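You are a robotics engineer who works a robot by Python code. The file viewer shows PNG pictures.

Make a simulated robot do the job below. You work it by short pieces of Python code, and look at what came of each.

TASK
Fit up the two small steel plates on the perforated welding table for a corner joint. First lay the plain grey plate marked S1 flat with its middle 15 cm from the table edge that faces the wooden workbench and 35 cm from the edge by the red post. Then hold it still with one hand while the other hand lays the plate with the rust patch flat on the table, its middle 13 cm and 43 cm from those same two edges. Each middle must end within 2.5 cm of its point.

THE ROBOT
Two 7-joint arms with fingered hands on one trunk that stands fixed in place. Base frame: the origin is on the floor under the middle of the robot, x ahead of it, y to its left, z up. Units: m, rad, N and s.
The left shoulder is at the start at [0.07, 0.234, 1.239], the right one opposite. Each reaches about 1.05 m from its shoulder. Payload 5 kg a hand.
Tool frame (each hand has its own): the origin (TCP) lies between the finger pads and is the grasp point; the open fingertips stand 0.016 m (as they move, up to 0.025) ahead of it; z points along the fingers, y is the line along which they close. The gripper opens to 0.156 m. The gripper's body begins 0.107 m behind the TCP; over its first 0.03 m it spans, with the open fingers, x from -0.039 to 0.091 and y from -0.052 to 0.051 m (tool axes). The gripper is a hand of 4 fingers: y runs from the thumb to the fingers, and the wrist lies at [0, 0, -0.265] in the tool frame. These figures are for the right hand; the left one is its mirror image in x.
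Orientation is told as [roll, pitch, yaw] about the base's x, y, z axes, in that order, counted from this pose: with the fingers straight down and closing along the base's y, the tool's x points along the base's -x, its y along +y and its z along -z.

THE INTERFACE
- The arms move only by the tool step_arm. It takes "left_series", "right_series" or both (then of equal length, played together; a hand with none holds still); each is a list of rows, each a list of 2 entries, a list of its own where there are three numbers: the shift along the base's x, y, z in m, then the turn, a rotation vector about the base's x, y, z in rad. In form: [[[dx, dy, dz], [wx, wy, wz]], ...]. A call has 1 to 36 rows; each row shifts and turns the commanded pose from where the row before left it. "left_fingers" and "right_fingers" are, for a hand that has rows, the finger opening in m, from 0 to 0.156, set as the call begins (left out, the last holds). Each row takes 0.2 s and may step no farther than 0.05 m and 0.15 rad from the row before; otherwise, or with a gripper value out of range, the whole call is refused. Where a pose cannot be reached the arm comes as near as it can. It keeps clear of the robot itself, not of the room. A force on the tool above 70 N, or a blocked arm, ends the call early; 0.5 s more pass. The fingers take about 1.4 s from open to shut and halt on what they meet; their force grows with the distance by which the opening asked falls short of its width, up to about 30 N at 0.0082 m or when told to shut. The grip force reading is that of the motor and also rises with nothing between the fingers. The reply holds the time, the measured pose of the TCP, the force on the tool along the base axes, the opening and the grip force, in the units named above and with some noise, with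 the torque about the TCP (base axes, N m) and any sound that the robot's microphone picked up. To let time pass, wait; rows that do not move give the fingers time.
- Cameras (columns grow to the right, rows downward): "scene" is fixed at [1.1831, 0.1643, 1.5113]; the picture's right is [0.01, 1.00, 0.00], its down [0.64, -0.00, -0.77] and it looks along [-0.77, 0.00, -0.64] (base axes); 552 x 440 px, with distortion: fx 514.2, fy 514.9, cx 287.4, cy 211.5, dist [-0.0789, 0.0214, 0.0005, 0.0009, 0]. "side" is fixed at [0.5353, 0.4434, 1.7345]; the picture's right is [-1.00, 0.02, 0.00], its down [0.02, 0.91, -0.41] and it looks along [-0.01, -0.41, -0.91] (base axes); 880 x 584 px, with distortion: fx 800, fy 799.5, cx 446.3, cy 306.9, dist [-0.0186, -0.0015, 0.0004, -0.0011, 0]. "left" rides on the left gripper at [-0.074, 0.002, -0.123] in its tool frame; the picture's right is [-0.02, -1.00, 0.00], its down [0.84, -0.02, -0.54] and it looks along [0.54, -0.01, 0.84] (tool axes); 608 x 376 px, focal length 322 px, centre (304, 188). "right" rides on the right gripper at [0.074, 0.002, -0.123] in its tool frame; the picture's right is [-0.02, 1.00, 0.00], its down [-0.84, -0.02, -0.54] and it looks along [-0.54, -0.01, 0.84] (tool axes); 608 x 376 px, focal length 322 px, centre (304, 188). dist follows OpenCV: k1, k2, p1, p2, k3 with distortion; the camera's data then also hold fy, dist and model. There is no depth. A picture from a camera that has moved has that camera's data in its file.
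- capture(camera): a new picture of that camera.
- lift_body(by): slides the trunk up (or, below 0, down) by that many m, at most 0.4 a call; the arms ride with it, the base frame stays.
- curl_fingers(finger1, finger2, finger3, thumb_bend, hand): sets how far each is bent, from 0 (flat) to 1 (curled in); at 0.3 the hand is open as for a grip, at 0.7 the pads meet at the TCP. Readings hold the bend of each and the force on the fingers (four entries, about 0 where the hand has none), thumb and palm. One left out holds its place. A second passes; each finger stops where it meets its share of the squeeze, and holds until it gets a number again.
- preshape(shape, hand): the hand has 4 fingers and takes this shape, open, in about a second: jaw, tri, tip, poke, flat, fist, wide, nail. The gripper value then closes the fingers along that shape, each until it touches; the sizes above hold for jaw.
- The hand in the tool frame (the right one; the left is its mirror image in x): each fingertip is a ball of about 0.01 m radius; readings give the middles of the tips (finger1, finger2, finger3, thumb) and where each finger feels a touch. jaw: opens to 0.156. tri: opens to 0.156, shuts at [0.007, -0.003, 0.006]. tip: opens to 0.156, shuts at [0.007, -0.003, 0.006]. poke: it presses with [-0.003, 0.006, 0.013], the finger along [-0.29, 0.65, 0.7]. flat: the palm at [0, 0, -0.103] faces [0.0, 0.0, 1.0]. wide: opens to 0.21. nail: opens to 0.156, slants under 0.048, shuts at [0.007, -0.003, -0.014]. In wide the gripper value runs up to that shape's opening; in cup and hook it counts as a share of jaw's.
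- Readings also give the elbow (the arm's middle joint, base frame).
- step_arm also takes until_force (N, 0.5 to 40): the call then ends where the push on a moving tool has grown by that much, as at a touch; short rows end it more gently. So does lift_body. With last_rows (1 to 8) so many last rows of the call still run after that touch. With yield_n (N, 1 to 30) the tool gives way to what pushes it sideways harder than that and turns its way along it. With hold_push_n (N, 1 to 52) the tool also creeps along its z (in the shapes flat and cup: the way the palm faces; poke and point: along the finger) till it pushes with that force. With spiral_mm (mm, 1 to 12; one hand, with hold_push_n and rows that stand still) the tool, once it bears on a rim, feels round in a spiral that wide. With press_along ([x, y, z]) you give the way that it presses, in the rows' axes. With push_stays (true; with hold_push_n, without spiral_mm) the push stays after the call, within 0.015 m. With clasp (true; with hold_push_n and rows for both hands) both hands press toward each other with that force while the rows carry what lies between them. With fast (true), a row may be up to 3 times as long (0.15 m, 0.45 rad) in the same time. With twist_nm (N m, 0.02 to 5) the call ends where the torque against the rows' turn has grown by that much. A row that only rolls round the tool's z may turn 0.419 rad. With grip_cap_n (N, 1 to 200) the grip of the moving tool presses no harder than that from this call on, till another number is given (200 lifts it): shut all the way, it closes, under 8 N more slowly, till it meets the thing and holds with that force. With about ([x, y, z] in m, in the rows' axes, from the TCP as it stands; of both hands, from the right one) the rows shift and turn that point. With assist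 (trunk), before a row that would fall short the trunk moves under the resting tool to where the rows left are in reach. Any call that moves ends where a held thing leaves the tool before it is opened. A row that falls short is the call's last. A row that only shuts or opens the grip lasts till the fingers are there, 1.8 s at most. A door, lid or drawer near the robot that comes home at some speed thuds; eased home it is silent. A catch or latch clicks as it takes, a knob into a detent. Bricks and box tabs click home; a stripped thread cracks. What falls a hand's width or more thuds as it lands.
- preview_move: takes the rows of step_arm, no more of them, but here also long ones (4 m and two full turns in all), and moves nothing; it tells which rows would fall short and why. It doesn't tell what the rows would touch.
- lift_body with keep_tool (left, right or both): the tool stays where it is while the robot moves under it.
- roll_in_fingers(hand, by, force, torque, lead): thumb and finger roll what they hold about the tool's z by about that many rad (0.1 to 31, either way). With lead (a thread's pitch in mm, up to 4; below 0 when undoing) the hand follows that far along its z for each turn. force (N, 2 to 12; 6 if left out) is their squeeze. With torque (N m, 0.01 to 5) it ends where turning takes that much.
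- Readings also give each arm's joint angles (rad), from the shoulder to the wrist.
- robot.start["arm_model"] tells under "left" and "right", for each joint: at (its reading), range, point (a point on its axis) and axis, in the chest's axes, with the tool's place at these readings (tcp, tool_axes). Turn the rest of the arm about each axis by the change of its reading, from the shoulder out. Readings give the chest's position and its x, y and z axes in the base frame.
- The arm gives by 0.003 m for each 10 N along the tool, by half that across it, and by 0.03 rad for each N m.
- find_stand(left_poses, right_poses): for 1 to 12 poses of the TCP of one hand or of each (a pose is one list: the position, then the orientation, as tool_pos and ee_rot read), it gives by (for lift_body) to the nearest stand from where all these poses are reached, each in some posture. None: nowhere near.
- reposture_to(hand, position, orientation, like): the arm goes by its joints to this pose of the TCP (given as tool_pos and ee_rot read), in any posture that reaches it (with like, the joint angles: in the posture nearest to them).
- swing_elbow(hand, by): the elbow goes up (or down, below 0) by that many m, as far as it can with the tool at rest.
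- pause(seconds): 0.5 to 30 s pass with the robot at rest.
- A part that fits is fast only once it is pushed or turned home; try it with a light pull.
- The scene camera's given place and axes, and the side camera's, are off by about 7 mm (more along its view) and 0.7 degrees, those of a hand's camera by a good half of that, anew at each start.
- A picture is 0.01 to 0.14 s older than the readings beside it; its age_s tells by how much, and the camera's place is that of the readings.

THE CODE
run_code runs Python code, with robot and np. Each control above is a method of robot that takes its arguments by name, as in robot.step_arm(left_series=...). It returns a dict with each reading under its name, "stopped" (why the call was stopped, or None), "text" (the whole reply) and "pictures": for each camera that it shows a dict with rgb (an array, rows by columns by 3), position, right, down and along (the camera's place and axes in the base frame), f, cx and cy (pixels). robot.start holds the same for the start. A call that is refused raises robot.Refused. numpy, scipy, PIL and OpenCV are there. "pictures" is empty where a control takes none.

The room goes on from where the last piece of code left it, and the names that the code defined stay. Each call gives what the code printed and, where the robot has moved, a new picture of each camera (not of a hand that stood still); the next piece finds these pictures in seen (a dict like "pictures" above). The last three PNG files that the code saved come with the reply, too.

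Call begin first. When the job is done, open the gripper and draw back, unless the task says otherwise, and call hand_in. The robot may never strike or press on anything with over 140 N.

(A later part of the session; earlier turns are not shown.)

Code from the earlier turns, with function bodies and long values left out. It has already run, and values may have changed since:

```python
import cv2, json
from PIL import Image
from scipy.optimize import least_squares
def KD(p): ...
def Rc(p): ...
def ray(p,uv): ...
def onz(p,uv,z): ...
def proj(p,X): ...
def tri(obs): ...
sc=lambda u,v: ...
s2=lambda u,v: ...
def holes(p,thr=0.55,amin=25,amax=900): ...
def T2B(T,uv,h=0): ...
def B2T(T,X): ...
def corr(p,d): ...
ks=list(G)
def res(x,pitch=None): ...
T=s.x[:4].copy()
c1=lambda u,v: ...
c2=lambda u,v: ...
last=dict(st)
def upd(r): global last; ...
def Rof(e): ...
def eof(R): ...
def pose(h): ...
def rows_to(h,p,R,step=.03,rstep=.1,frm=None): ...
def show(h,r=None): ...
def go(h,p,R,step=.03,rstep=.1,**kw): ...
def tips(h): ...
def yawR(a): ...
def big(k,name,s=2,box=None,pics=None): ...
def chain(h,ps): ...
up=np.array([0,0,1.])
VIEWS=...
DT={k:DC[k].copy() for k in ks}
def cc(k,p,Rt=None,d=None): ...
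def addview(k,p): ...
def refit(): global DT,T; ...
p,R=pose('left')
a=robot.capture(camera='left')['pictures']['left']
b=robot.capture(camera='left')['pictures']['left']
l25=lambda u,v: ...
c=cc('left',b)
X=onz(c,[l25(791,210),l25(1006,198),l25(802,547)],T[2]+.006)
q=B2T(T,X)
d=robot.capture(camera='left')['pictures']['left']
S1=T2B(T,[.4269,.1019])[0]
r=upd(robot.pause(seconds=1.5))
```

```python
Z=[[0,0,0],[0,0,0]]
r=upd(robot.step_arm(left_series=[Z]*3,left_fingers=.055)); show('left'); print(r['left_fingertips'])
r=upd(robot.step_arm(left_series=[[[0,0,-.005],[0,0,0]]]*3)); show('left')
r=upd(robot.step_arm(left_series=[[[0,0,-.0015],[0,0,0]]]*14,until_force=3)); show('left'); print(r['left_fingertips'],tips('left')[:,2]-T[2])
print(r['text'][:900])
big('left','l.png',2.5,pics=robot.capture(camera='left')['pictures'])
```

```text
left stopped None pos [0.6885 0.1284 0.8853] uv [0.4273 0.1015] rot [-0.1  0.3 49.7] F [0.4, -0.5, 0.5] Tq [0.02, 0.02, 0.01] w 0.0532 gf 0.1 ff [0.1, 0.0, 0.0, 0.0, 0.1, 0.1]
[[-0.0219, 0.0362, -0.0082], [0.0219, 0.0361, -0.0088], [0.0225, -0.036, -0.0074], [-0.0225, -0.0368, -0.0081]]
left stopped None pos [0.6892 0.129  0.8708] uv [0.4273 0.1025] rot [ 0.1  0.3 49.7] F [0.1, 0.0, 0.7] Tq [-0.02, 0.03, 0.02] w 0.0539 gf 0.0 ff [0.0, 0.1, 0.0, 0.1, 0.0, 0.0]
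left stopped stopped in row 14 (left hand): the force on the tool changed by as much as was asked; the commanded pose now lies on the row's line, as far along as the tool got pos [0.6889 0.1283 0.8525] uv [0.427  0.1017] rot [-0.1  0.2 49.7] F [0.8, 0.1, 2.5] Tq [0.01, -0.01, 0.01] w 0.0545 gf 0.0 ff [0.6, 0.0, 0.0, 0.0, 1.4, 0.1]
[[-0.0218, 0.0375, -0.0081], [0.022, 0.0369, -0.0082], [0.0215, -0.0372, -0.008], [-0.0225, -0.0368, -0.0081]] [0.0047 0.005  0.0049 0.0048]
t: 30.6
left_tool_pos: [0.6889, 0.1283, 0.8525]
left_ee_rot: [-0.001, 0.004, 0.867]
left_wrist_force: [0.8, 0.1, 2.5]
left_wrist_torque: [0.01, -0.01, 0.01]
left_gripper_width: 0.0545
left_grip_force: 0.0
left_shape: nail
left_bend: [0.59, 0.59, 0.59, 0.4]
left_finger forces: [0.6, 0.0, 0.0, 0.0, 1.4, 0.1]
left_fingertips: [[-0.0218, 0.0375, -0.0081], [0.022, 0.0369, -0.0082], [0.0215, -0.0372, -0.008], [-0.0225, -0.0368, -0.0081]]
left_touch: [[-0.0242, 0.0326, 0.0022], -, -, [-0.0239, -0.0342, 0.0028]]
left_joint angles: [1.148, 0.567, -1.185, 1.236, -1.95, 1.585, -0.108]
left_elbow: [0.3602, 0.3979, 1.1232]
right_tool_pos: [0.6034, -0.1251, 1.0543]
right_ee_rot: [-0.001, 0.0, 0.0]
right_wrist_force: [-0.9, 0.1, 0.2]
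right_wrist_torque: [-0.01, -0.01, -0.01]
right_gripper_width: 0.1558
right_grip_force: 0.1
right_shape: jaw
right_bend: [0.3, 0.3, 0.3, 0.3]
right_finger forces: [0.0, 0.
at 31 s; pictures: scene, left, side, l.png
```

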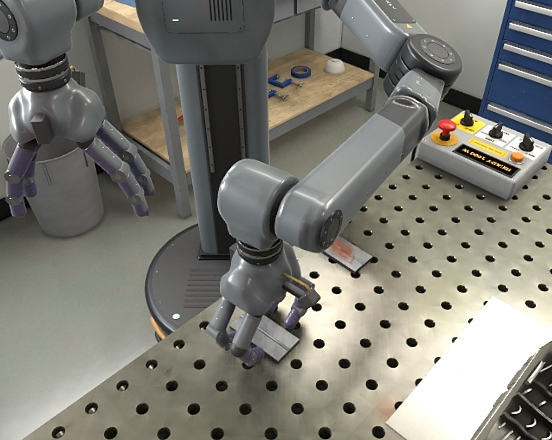

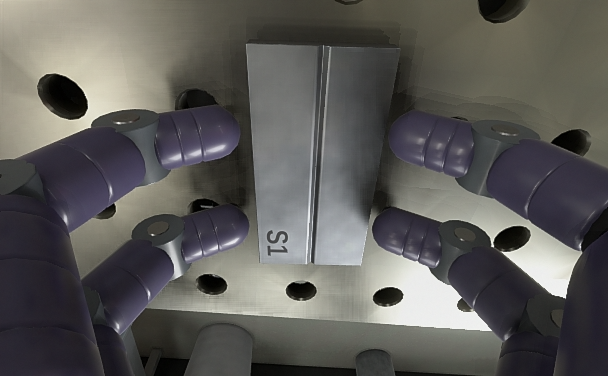

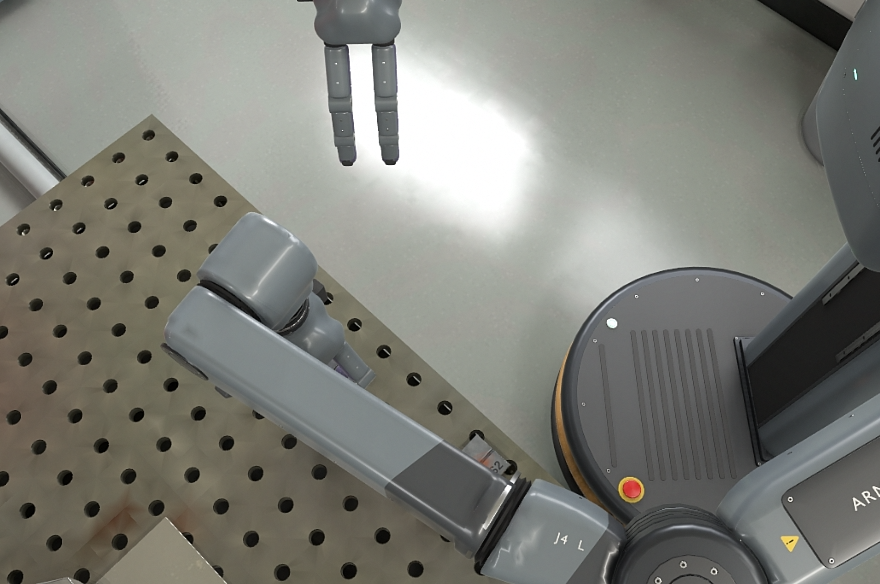

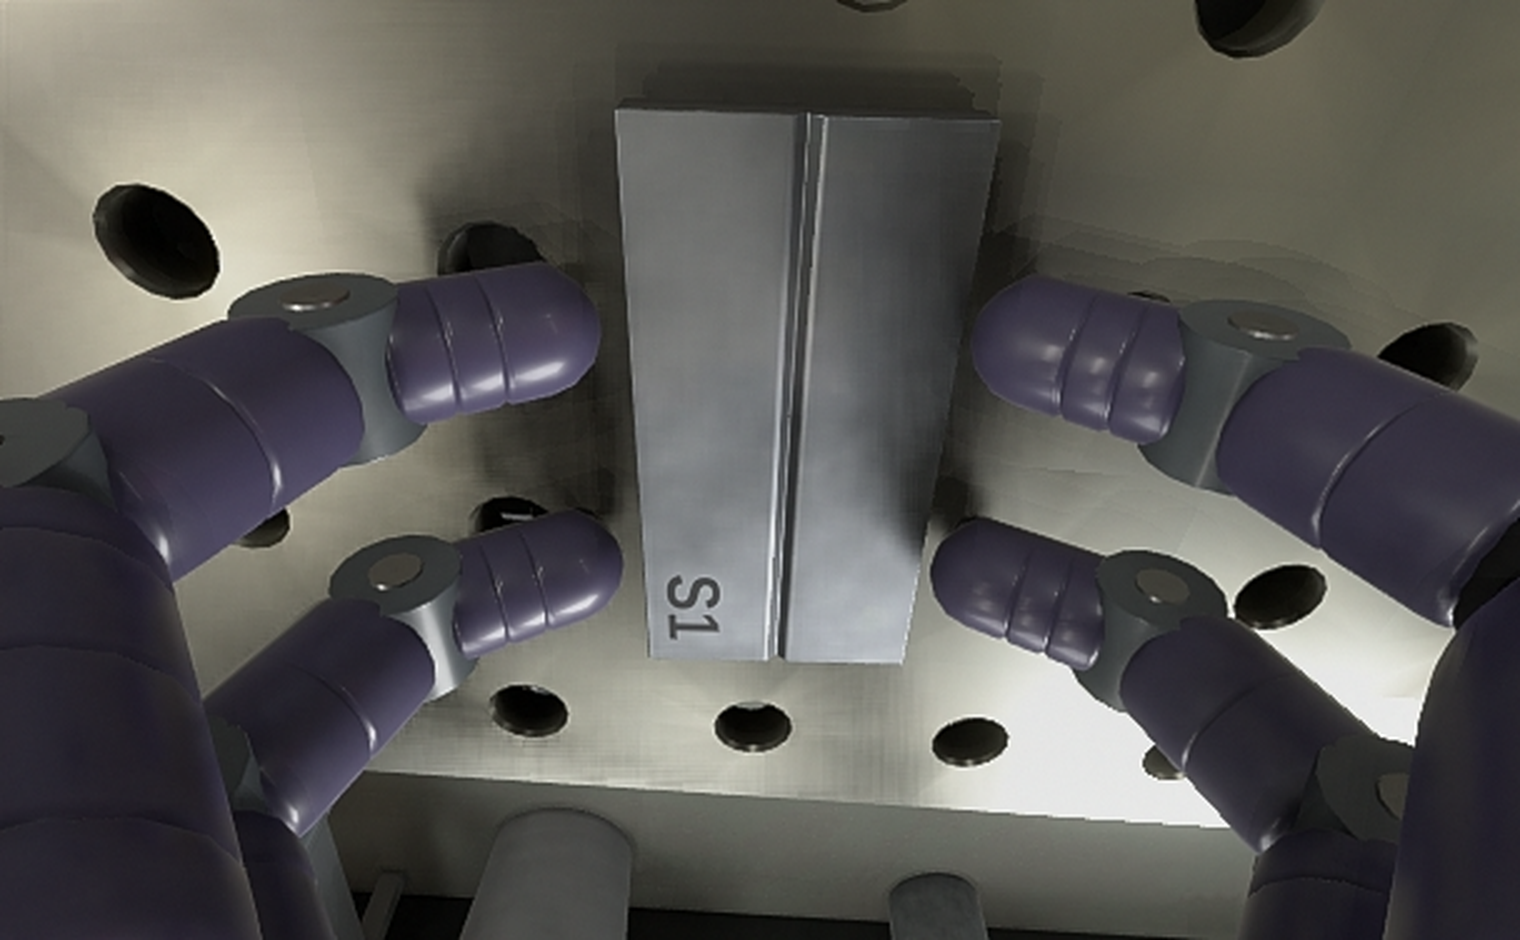

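```python
r=upd(robot.step_arm(left_series=[Z]*5,hold_push_n=5)); show('left'); print(r['left_fingertips'],r.get('left_touch'))
r=upd(robot.step_arm(left_series=[Z]*8,left_fingers=0.0,grip_cap_n=10,hold_push_n=5)); show('left'); print(r['left_fingertips'],r.get('left_touch'),tips('left')[:,2]-.85)
print(r['text'][:900])
big('left','l.png',2.5,pics=robot.capture(camera='left')['pictures'])
```

```text
left stopped None pos [0.6888 0.1284 0.852 ] uv [0.4271 0.1017] rot [ 0.1  0.1 49.7] F [1.0, -0.6, 4.3] Tq [0.03, -0.06, 0.02] w 0.0545 gf 0.0 ff [2.5, 0.0, 1.2, 0.0, 1.4, 0.0]
[[-0.0218, 0.0375, -0.0081], [0.022, 0.0369, -0.0082], [0.0215, -0.0372, -0.008], [-0.0225, -0.0368, -0.0081]] [[-0.0229, 0.0331, 0.0024], None, [0.0205, -0.0331, 0.0035], [-0.0228, -0.0342, 0.0028]]
left stopped None pos [0.6902 0.1291 0.849 ] uv [0.4266 0.1032] rot [-0.2  0.3 49.8] F [0.2, -0.2, 5.3] Tq [-0.05, 0.02, 0.04] w 0.0458 gf 5.4 ff [4.4, 2.8, 3.5, 0.0, 3.7, 0.1]
[[-0.022, 0.0303, -0.0137], [0.0224, 0.0306, -0.0147], [0.0221, -0.0323, -0.0137], [-0.0222, -0.0334, -0.0129]] [[-0.0219, 0.0238, -0.009], [0.0228, 0.0234, -0.0079], [0.0219, -0.0261, -0.0079], [-0.0224, -0.026, -0.0084]] [0.0125 0.0137 0.0129 0.0119]
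t: 34.0
left_tool_pos: [0.6902, 0.1291, 0.849]
left_ee_rot: [-0.004, 0.005, 0.87]
left_wrist_force: [0.2, -0.2, 5.3]
left_mean force: [-0.06, 0.16, 3.78]
left_wrist_torque: [-0.05, 0.02, 0.04]
left_gripper_width: 0.0458
left_grip_force: 5.4
left_shape: nail
left_bend: [0.65, 0.64, 0.63, 0.46]
left_finger forces: [4.4, 2.8, 3.5, 0.0, 3.7, 0.1]
left_fingertips: [[-0.022, 0.0303, -0.0137], [0.0224, 0.0306, -0.0147], [0.0221, -0.0323, -0.0137], [-0.0222, -0.0334, -0.0129]]
left_touch: [[-0.0219, 0.0238, -0.009], [0.0228, 0.0234, -0.0079], [0.0219, -0.0261, -0.0079], [-0.0224, -0.026, -0.0084]]
left_joint angles: [1.143, 0.565, -1.187, 1.229, -1.95, 1.578, -0.112]
left_elbow: [0.3591, 0.3946, 1.1228]
right_tool_pos: [0.6032, -0.1252, 1.0545]
right_ee_rot: [-0.001, 0.0, 0.0]
right_wrist_force: [-0.5, 0.0, 0.2]
right_mean force: [0.23, -0.05, 0.15]
right_wrist_torque: [-0.04, 0.04, 0.0]
right_g
at 34 s; pictures: scene, left, side, l.png
```

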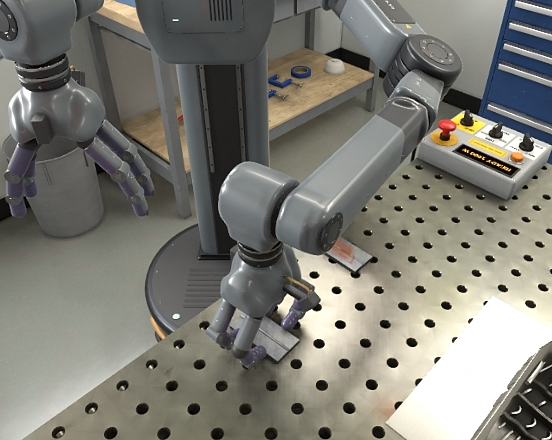

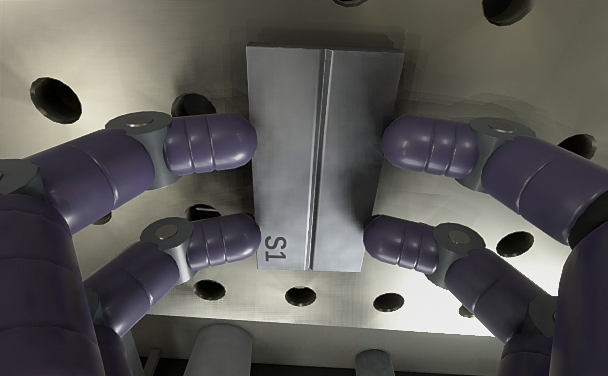

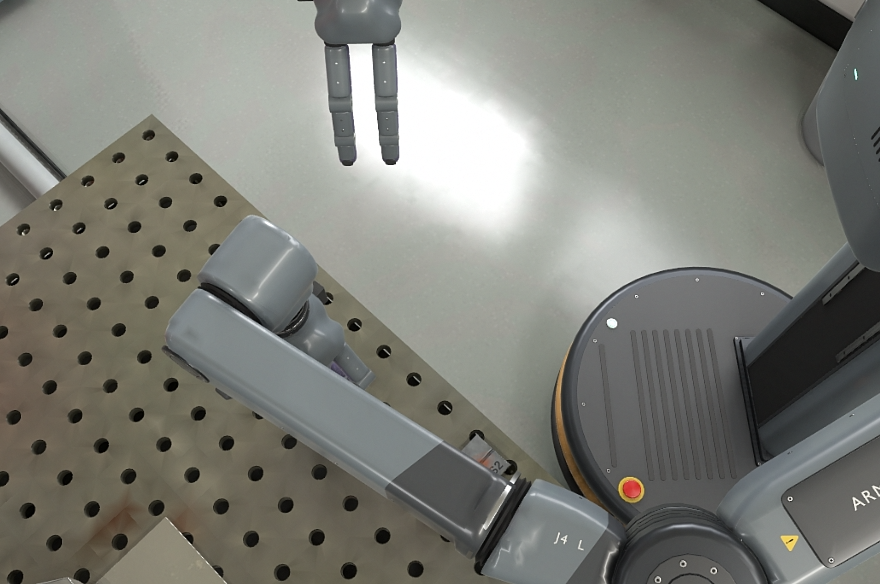

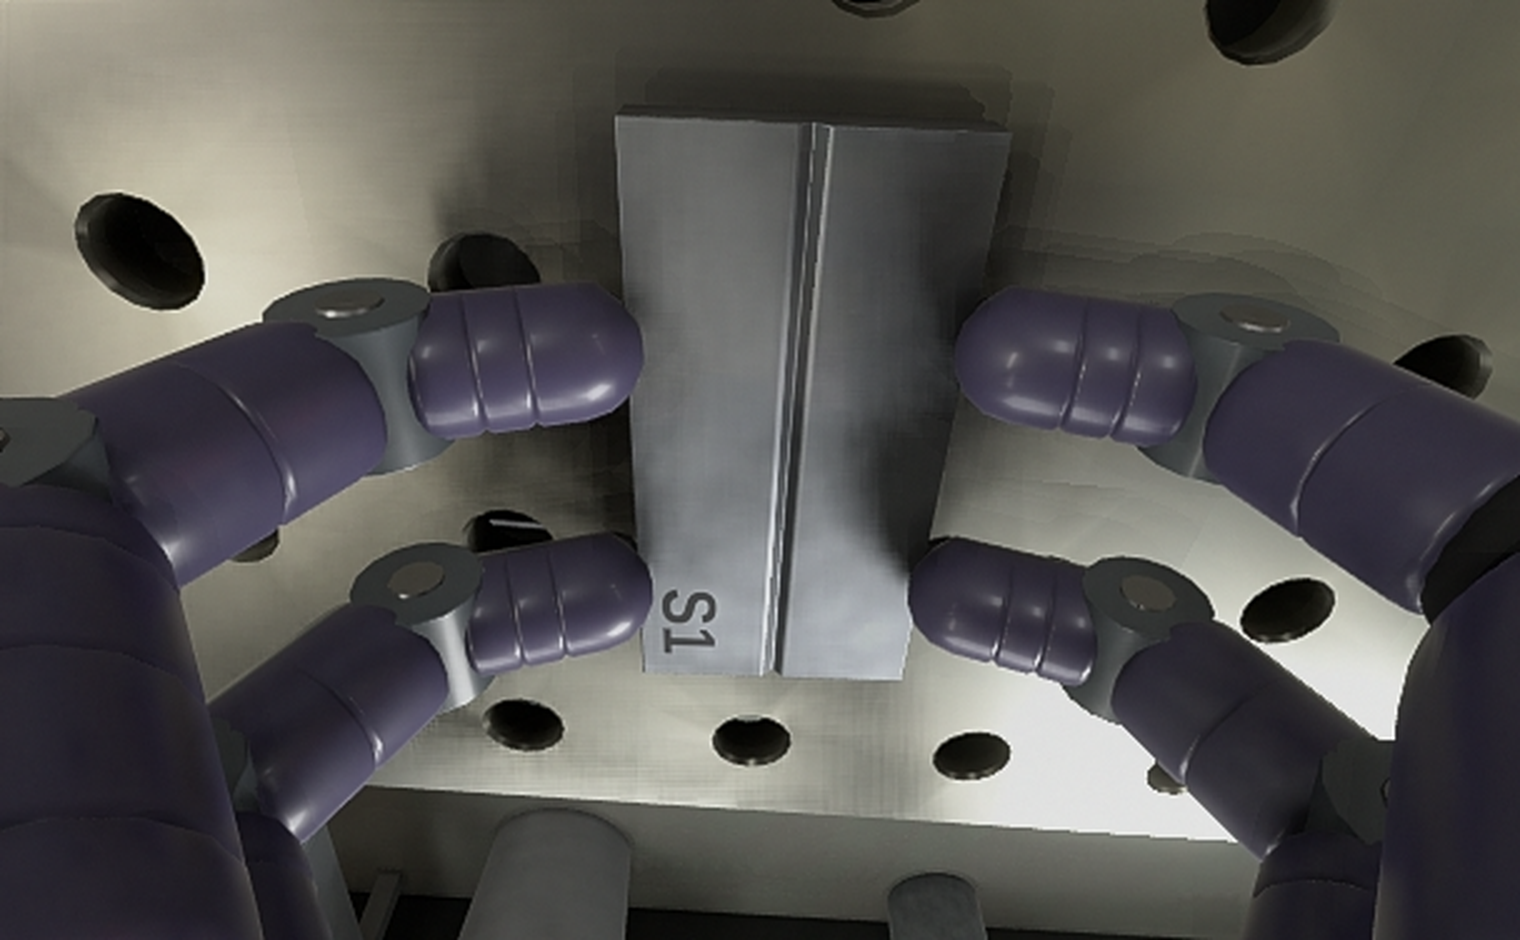

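```python
def rep(h='left'):
    show(h); print(' tips',last[h+'_fingertips'],'\n touch',r.get(h+'_touch'),'\n tip h',tips(h)[:,2]-.85)
r=upd(robot.step_arm(left_series=[Z]*4,left_fingers=0.0505)); rep()
r=upd(robot.step_arm(left_series=[Z]*6,hold_push_n=9)); rep()
r=upd(robot.step_arm(left_series=[Z]*8,left_fingers=0.0,grip_cap_n=12,hold_push_n=9)); rep()
```

```text
left stopped None pos [0.6906 0.1276 0.8494] uv [0.4253 0.1025] rot [-0.1  0.3 49.7] F [0.0, -1.2, 0.6] Tq [0.03, -0.02, -0.01] w 0.0475 gf 0.1 ff [0.0, 0.1, 0.0, 0.0, 0.0, 0.0]
 tips [[-0.0227, 0.0311, -0.014], [0.0221, 0.0318, -0.0149], [0.0227, -0.0319, -0.0139], [-0.0217, -0.0348, -0.0132]] 
 touch None 
 tip h [0.0133 0.0144 0.0134 0.0125]
left stopped None pos [0.6891 0.1272 0.8475] uv [0.4261 0.1011] rot [-0.2  0.2 49.7] F [2.1, 1.8, 11.0] Tq [0.06, 0.06, 0.02] w 0.0495 gf 0.0 ff [4.3, 1.2, 4.4, 0.0, 0.2, 0.0]
 tips [[-0.022, 0.0347, -0.0122], [0.0218, 0.0344, -0.0115], [0.0223, -0.0342, -0.0121], [-0.0227, -0.0352, -0.0119]] 
 touch [[-0.0229, 0.0287, -0.0018], [0.0199, 0.0301, -0.0032], [0.0214, -0.0299, -0.0016], None] 
 tip h [0.0095 0.009  0.0098 0.0094]
left stopped None pos [0.6898 0.1283 0.8455] uv [0.4263 0.1024] rot [-0.2  0.3 49.7] F [-2.0, 0.0, 8.1] Tq [0.01, 0.07, -0.01] w 0.0435 gf 12.4 ff [10.3, 11.1, 9.6, 0.1, 8.3, 0.0]
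 tips [[-0.022, 0.0318, -0.0149], [0.0218, 0.0322, -0.013], [0.0213, -0.0315, -0.0125], [-0.0219, -0.0315, -0.0131]] 
 touch [[-0.0232, 0.0251, -0.011], [0.0218, 0.0263, -0.0098], [0.0226, -0.0243, -0.0107], [-0.0215, -0.0251, -0.0115]] 
 tip h [0.0102 0.0085 0.0082 0.0086]
at 40 s; pictures: scene, left, side
```

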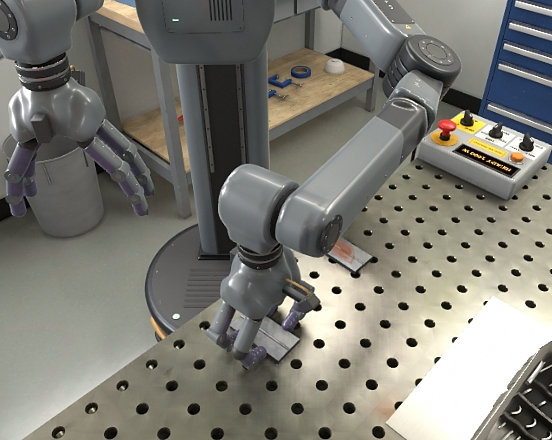

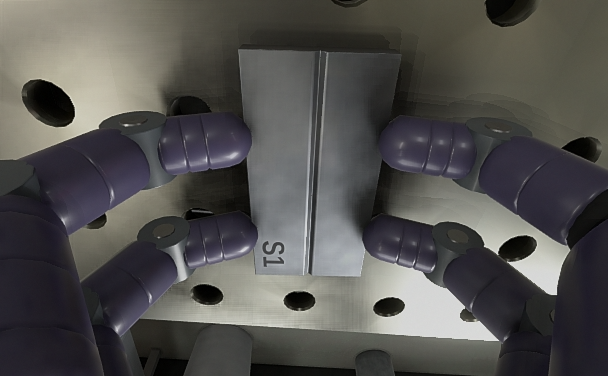

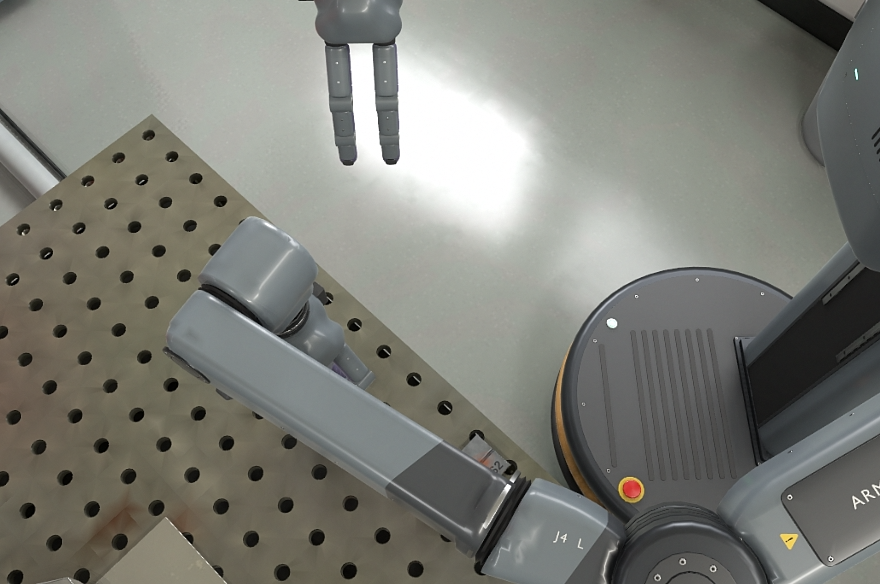

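```python
r=upd(robot.step_arm(left_series=[[[0,0,.002],[0,0,0]]]*9+[Z]*4)); rep(); print(r.get('left_mean force'))
r=upd(robot.pause(seconds=1.5)); rep(); print(r.get('left_mean force'))
pc={k:robot.capture(camera=k)['pictures'][k] for k in('left','scene')}
big('left','l.png',2.5,pics=pc); big('scene','s.png',6,(190,260,370,410),pics=pc)
```

```text
left stopped None pos [0.6897 0.1291 0.8587] uv [0.427  0.1029] rot [-0.1  0.3 49.7] F [0.8, 0.1, -3.1] Tq [-0.02, -0.01, 0.0] w 0.0406 gf 12.2 ff [6.6, 6.5, 6.6, 0.0, 6.6, 0.0]
 tips [[-0.022, 0.0298, -0.0128], [0.0227, 0.03, -0.0128], [0.0219, -0.03, -0.0128], [-0.0225, -0.0311, -0.0135]] 
 touch [[-0.0211, 0.0251, -0.0042], [0.0225, 0.0246, -0.0041], [0.0208, -0.0252, -0.0042], [-0.0217, -0.0256, -0.0039]] 
 tip h [0.0213 0.0216 0.0217 0.0221]
[0.0, 0.13, -2.9]
left stopped None pos [0.6896 0.129  0.8586] uv [0.427  0.1027] rot [-0.1  0.3 49.7] F [0.4, 0.0, -3.4] Tq [0.02, -0.01, 0.02] w 0.0406 gf 12.4 ff [6.6, 6.5, 6.6, 0.0, 6.6, 0.1]
 tips [[-0.022, 0.0298, -0.0128], [0.0227, 0.03, -0.0128], [0.0219, -0.03, -0.0128], [-0.0225, -0.0311, -0.0135]] 
 touch [[-0.0212, 0.0249, -0.0044], [0.0227, 0.0256, -0.0046], [0.0212, -0.0252, -0.0042], [-0.0229, -0.0247, -0.0036]] 
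 tip h [0.0212 0.0215 0.0216 0.022 ]
[-0.08, -0.03, -3.12]
at 44 s; pictures: scene, left, side, l.png, s.png
```

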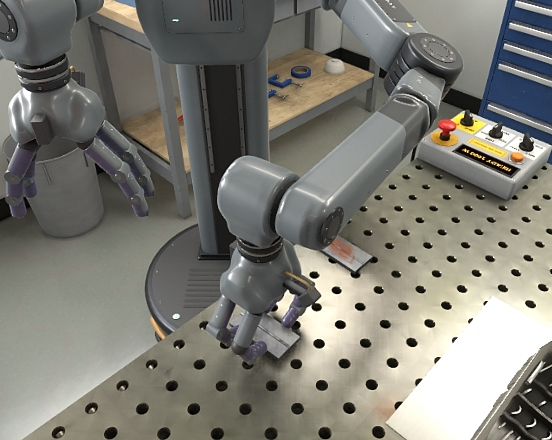

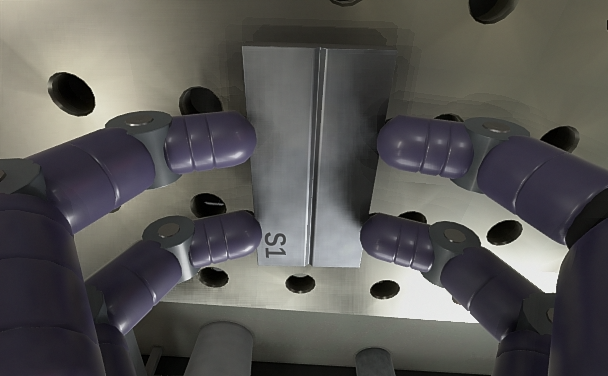

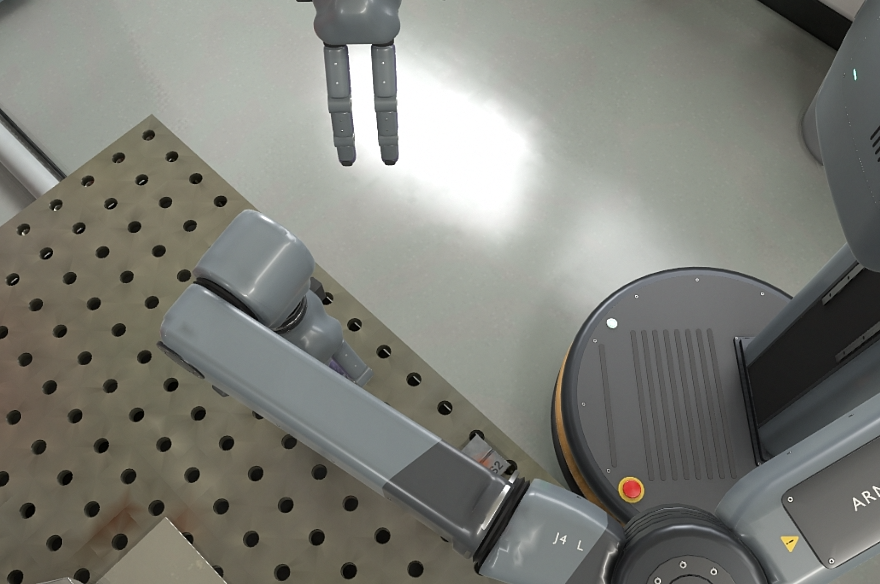

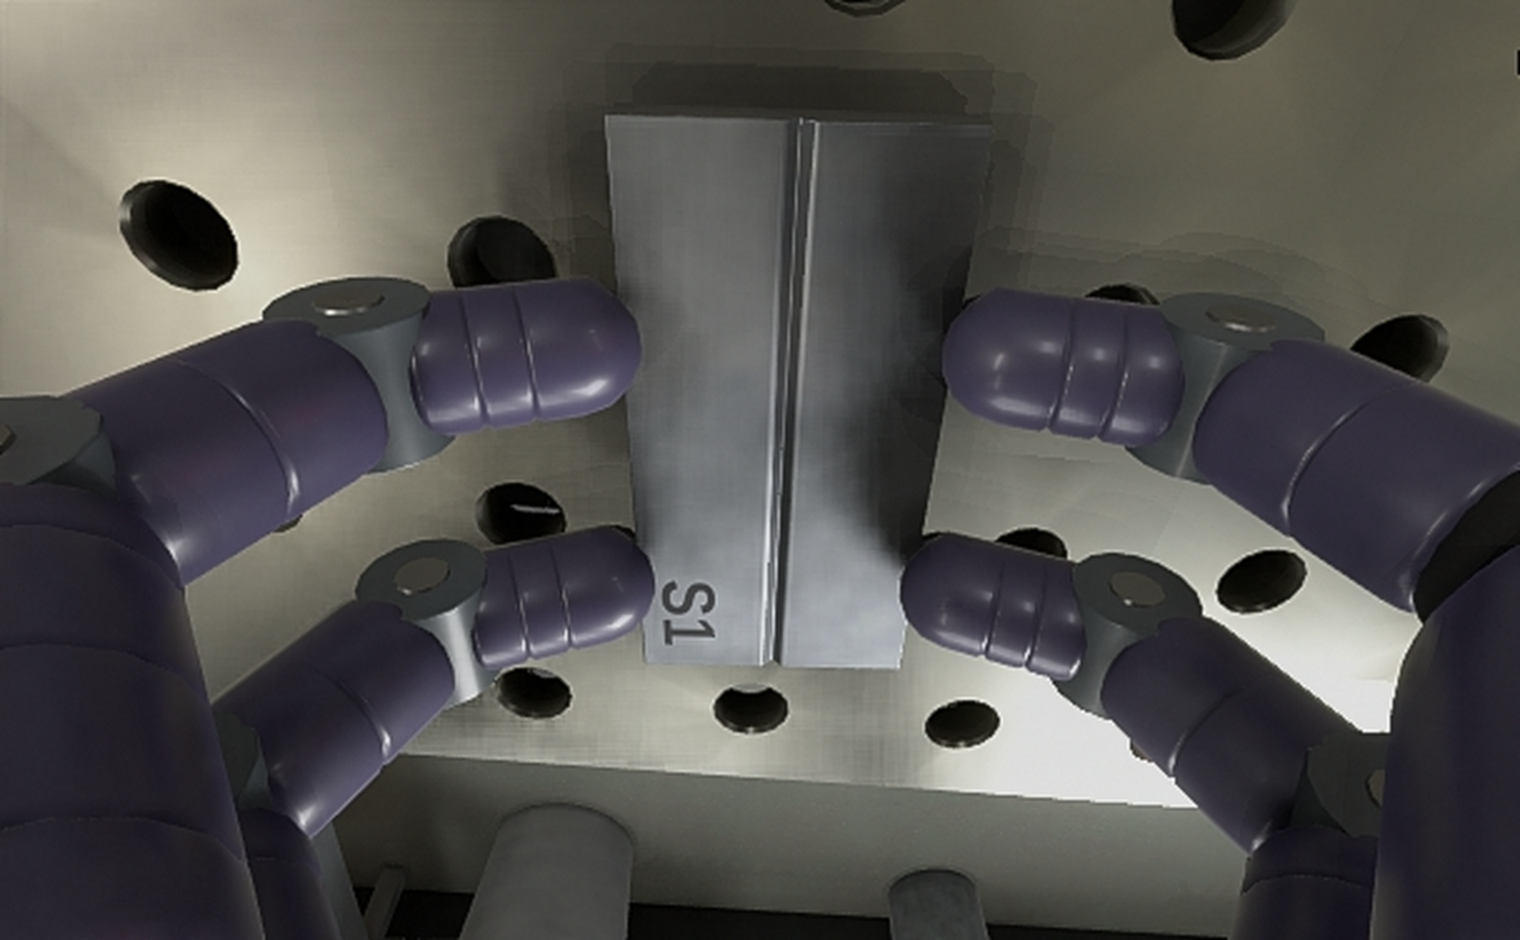

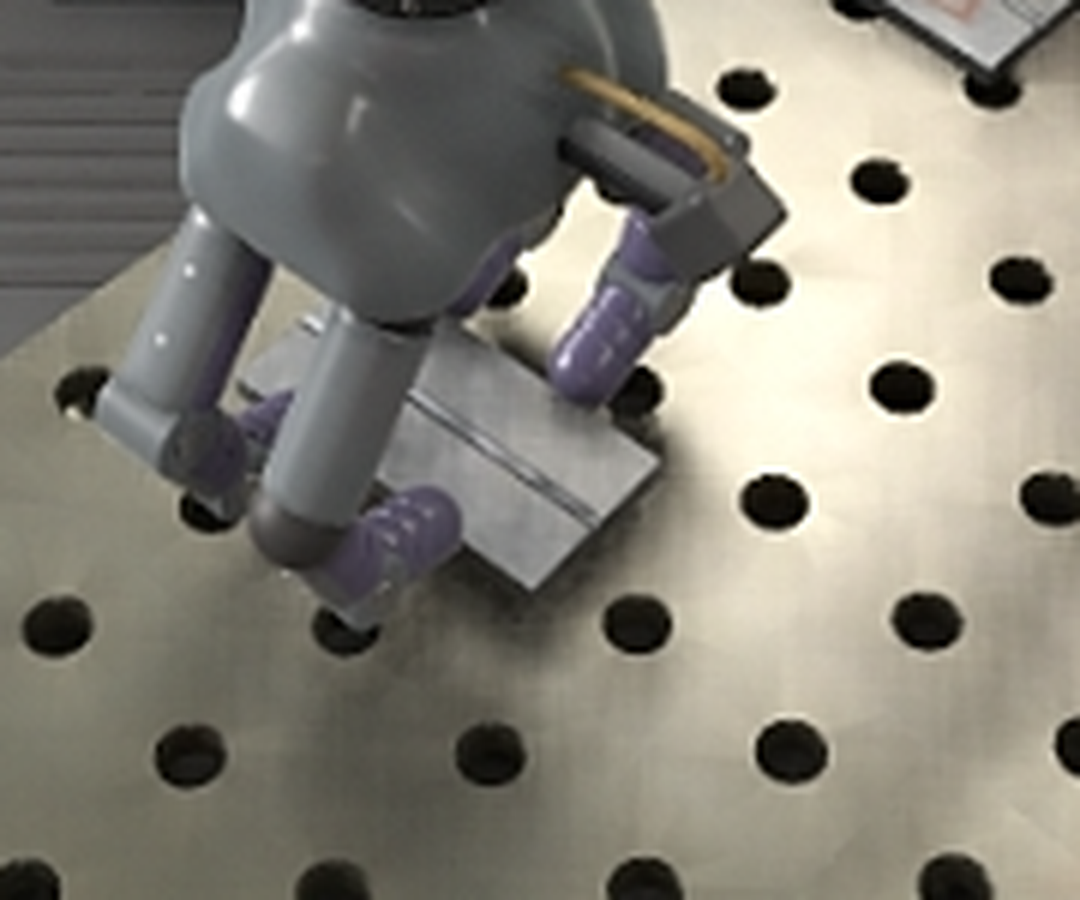

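```python
def refit():
    global T,DT
    def res(x):
        r=[[(x[2]-.85)/.0005]];T_=x[:4]
        for j,(k,p,Rt,g) in enumerate(VIEWS):
            i=ks.index(k); c=cc(k,p,Rt,x[4+6*i:10+6*i]); e=x[28+6*j:34+6*j]; c=corr(c,e)
            r.append((proj(c,T2B(T_,g[0]*.05+.025))-g[1]).ravel()/0.5); r.append(e[:3]/.0005); r.append(e[3:]/.002)
        for i,k in enumerate(ks):
            d=x[4+6*i:10+6*i]; s=1 if k in('scene','side') else .55
            r.append(d[:3]/(.005*s)); r.append(d[3:]/(.008*s))
        return np.concatenate(r)
    x0=np.r_[T,np.concatenate([DT[k] for k in ks]),np.zeros(6*len(VIEWS))]; x0[2]=.85
    s=least_squares(res,x0,loss='soft_l1',f_scale=2.5,x_scale=.01)
    T=s.x[:4].copy(); DT={k:s.x[4+6*i:10+6*i].copy() for i,k in enumerate(ks)}
    print('T',T,np.degrees(T[3]),'rms',np.sqrt(np.mean(s.fun**2)),'left',DT['left'])
refit()
def fitplate(c,px,order=((1,1),(-1,1),(-1,-1),(1,-1))):
    # corners (+-25mm across, +-50mm along); returns centre xyz, yaw of long axis
    def f(x):
        el=np.array([np.cos(x[3]),np.sin(x[3]),0]); ew=np.array([-np.sin(x[3]),np.cos(x[3]),0])
        return (proj(c,[x[:3]+a*.025*ew+b*.05*el for a,b in order[:len(px)]])-np.array(px)).ravel()
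    X=onz(c,px,.86); d=X[0]-X[-1]
    s=least_squares(f,np.r_[X.mean(0),np.arctan2(d[1],d[0])],x_scale=.01); return s.x,np.abs(s.fun).max()
x,e=fitplate(cc('left',pc['left']),[l25(606,115),l25(993,126),l25(899,669),l25(646,663)])
p,R=pose('left'); print(x,np.degrees(x[3]),e,'in tool',R.T@(x[:3]-p),B2T(T,x[:3]))
offT=R.T@(x[:3]-p); dyaw=np.degrees(x[3]-last['left_ee_rot'][2])
G1,G2=T2B(T,[[.35,.15],[.43,.13]])
Rg=yawR(45-dyaw); pg=G1-Rg@offT; pg[2]=p[2]+.006
r=upd(robot.step_arm(left_series=[[[0,0,.002],[0,0,0]]]*3)); 
r=go('left',pg,Rg,step=.005); rep()
```

```text
T [ 0.9192 -0.2456  0.8503  0.7855] 45.00593482379636 rms 0.8012831424555674 left [ 0.0039  0.0045  0.0066 -0.0023  0.0042 -0.0007]
[0.6911 0.1294 0.8638 0.8655] 49.592131240482686 0.41814033624416425 in tool [-0.0013 -0.0009 -0.0052] [[0.4264 0.104 ]]
left stopped None pos [0.7741 0.107  0.865 ] uv [0.3519 0.1468] rot [ 0.  -0.1 45. ] F [0.3, -0.1, -3.5] Tq [0.03, 0.0, -0.02] w 0.0406 gf 12.3 ff [6.6, 6.5, 6.6, 0.0, 6.5, 0.0]
left stopped None pos [0.7741 0.107  0.865 ] uv [0.3519 0.1468] rot [ 0.  -0.1 45. ] F [0.3, -0.1, -3.5] Tq [0.03, 0.0, -0.02] w 0.0406 gf 12.3 ff [6.6, 6.5, 6.6, 0.0, 6.5, 0.0]
 tips [[-0.022, 0.0298, -0.0128], [0.0227, 0.03, -0.0128], [0.0219, -0.03, -0.0128], [-0.0225, -0.0311, -0.0135]] 
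 touch [[-0.0207, 0.0246, -0.0038], [0.0224, 0.0251, -0.0034], [0.0209, -0.0252, -0.0038], [-0.0231, -0.0252, -0.0045]] 
 tip h [0.0278 0.0278 0.0278 0.0285]
at 49 s; pictures: scene, left, side
```

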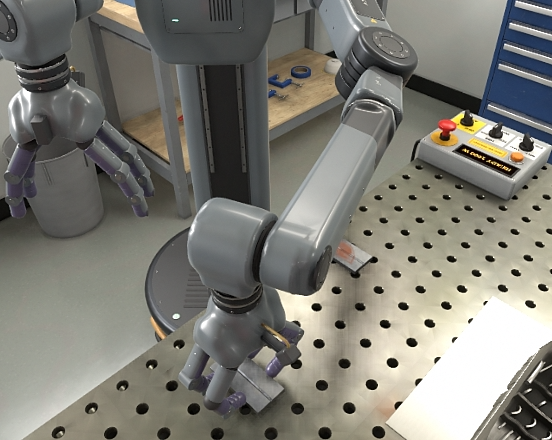

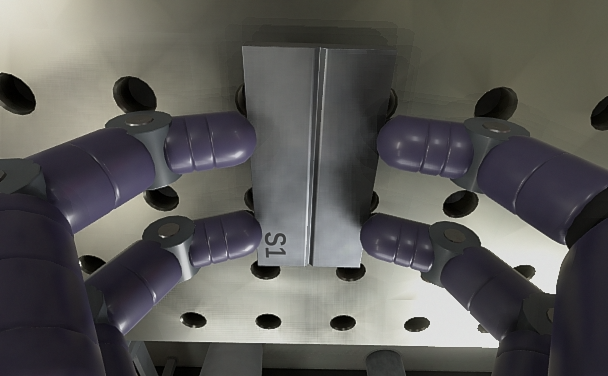

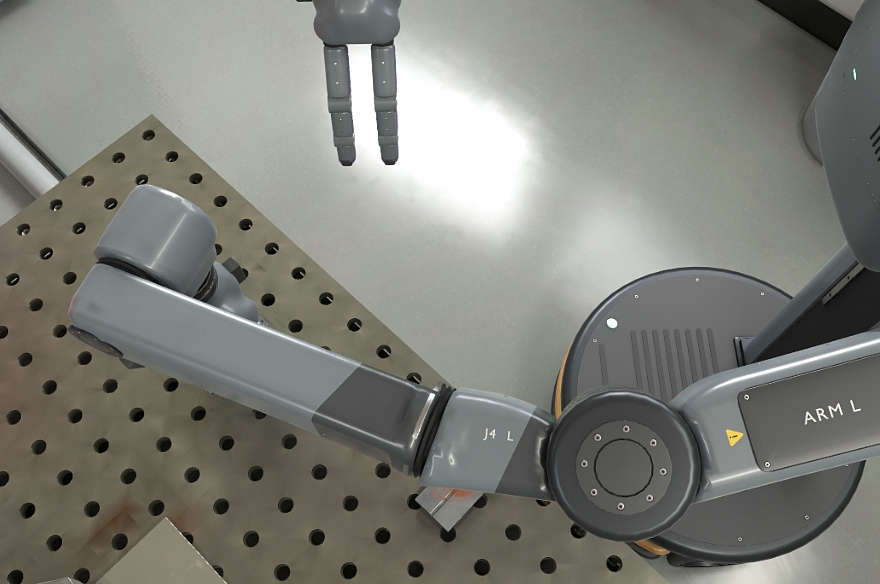

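```python
eu=np.array([-np.sin(T[3]),np.cos(T[3]),0]); ev=np.array([np.cos(T[3]),np.sin(T[3]),0])
r=upd(robot.step_arm(left_series=[[((-.0015*eu+.002*ev)/2+[0,0,-.002]).tolist(),[0,0,0]]]*2+[Z]*2)); show('left')
r=upd(robot.step_arm(left_series=[[[0,0,-.001],[0,0,0]]]*14,until_force=3.5)); rep()
r=upd(robot.pause(seconds=.6)); print(r['left_mean force'])
if r['left_mean force'][2]>-1.0:
    r=upd(robot.step_arm(left_series=[Z]*6,left_fingers=.054)); rep()
```

```text
left stopped None pos [0.7795 0.1054 0.8617] uv [0.347  0.1495] rot [ 0.  -0.1 45. ] F [-1.6, -0.1, -2.0] Tq [0.01, 0.03, 0.02] w 0.0406 gf 11.8 ff [6.6, 6.5, 6.6, 0.0, 6.4, 0.0]
left stopped stopped in row 11 (left hand): the force on the tool changed by as much as was asked; the commanded pose now lies on the row's line, as far along as the tool got pos [0.7778 0.1069 0.8527] uv [0.3492 0.1493] rot [ 0.  0. 45.] F [-0.2, 0.0, -2.4] Tq [-0.05, 0.03, -0.01] w 0.0402 gf 12.3 ff [6.5, 7.1, 6.8, 0.1, 6.5, 0.0]
 tips [[-0.022, 0.0298, -0.0128], [0.0227, 0.03, -0.0128], [0.0219, -0.03, -0.0128], [-0.0225, -0.0311, -0.0135]] 
 touch [[-0.0218, 0.0249, -0.004], [0.0237, 0.0246, -0.0044], [0.022, -0.025, -0.0037], [-0.0223, -0.0244, -0.0044]] 
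 tip h [0.0155 0.0155 0.0155 0.0162]
[-0.57, -0.22, -1.57]
at 53 s; pictures: scene, left, side
```

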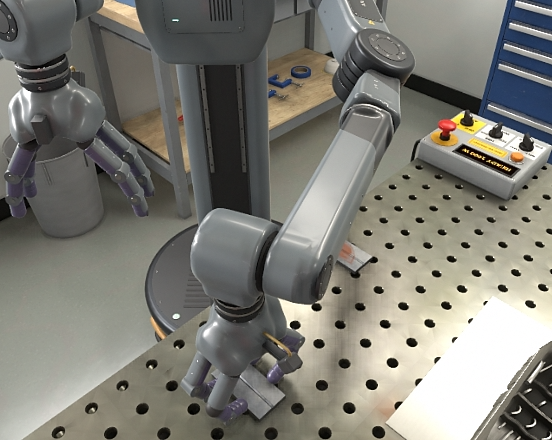

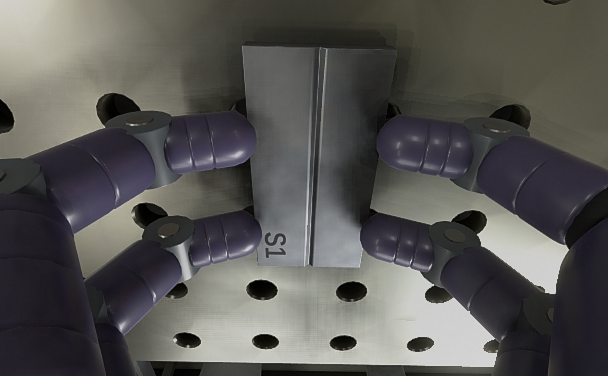

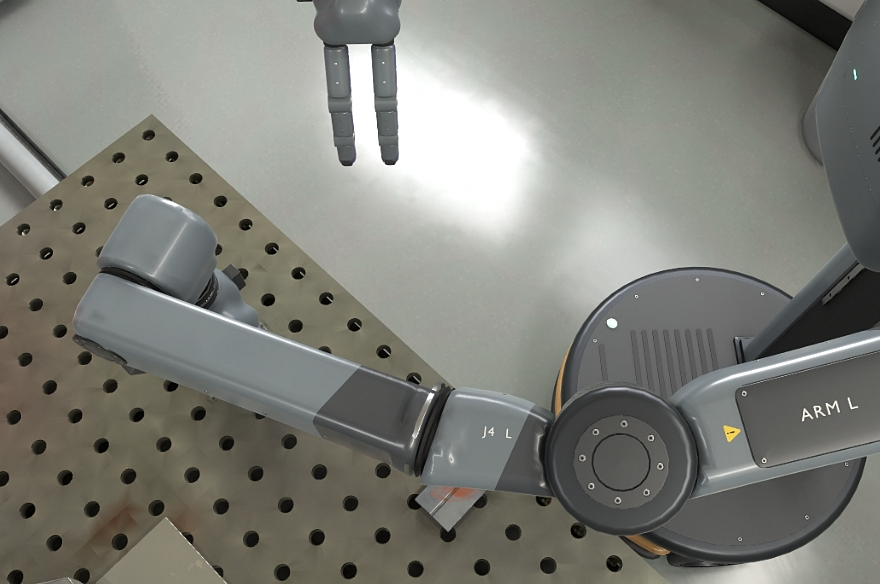

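```python
r=upd(robot.step_arm(left_series=[[[0,0,-.0005],[0,0,0]]]*2+[Z]*3)); show('left'); print(r.get('left_mean force'))
r=upd(robot.step_arm(left_series=[Z]*6,left_fingers=.054)); rep()
r=upd(robot.step_arm(left_series=[[[0,0,.003],[0,0,0]]]*6+[[[0,0,.015],[0,0,0]]]*4+[Z]*2)); rep()
big('left','l.png',2.5,pics=robot.capture(camera='left')['pictures'])
```

```text
left stopped None pos [0.7786 0.1062 0.8519] uv [0.3482 0.1494] rot [ 0.  0. 45.] F [0.1, 0.6, -0.3] Tq [-0.06, 0.05, -0.06] w 0.0402 gf 12.2 ff [6.7, 7.5, 7.0, 0.0, 6.4, 0.0]
[0.04, 0.64, 0.06]
left stopped None pos [0.7788 0.1058 0.8517] uv [0.3477 0.1492] rot [-0.1 -0.1 45. ] F [-0.3, -1.3, 1.9] Tq [-0.04, 0.01, 0.01] w 0.0538 gf 0.0 ff [0.0, 0.5, 1.3, 0.0, 0.7, 0.0]
 tips [[-0.0218, 0.0372, -0.0089], [0.0222, 0.036, -0.0092], [0.0226, -0.0373, -0.0091], [-0.0221, -0.0364, -0.0084]] 
 touch [None, [0.0179, 0.032, 0.0019], [0.0218, -0.0326, 0.0019], [-0.0208, -0.0327, 0.0018]] 
 tip h [0.0106 0.0108 0.0108 0.0102]
left stopped None pos [0.7792 0.1061 0.9282] uv [0.3477 0.1497] rot [-0.1 -0.1 45.3] F [-0.3, -0.1, 0.4] Tq [-0.03, 0.02, -0.01] w 0.0542 gf 0.0 ff [0.1, 0.0, 0.0, 0.0, 0.0, 0.0]
 tips [[-0.0218, 0.0372, -0.0089], [0.0222, 0.036, -0.0092], [0.0219, -0.0375, -0.0078], [-0.0215, -0.0372, -0.0092]] 
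 touch None 
 tip h [0.0871 0.0873 0.086  0.0875]
at 59 s; pictures: scene, left, side, l.png
```

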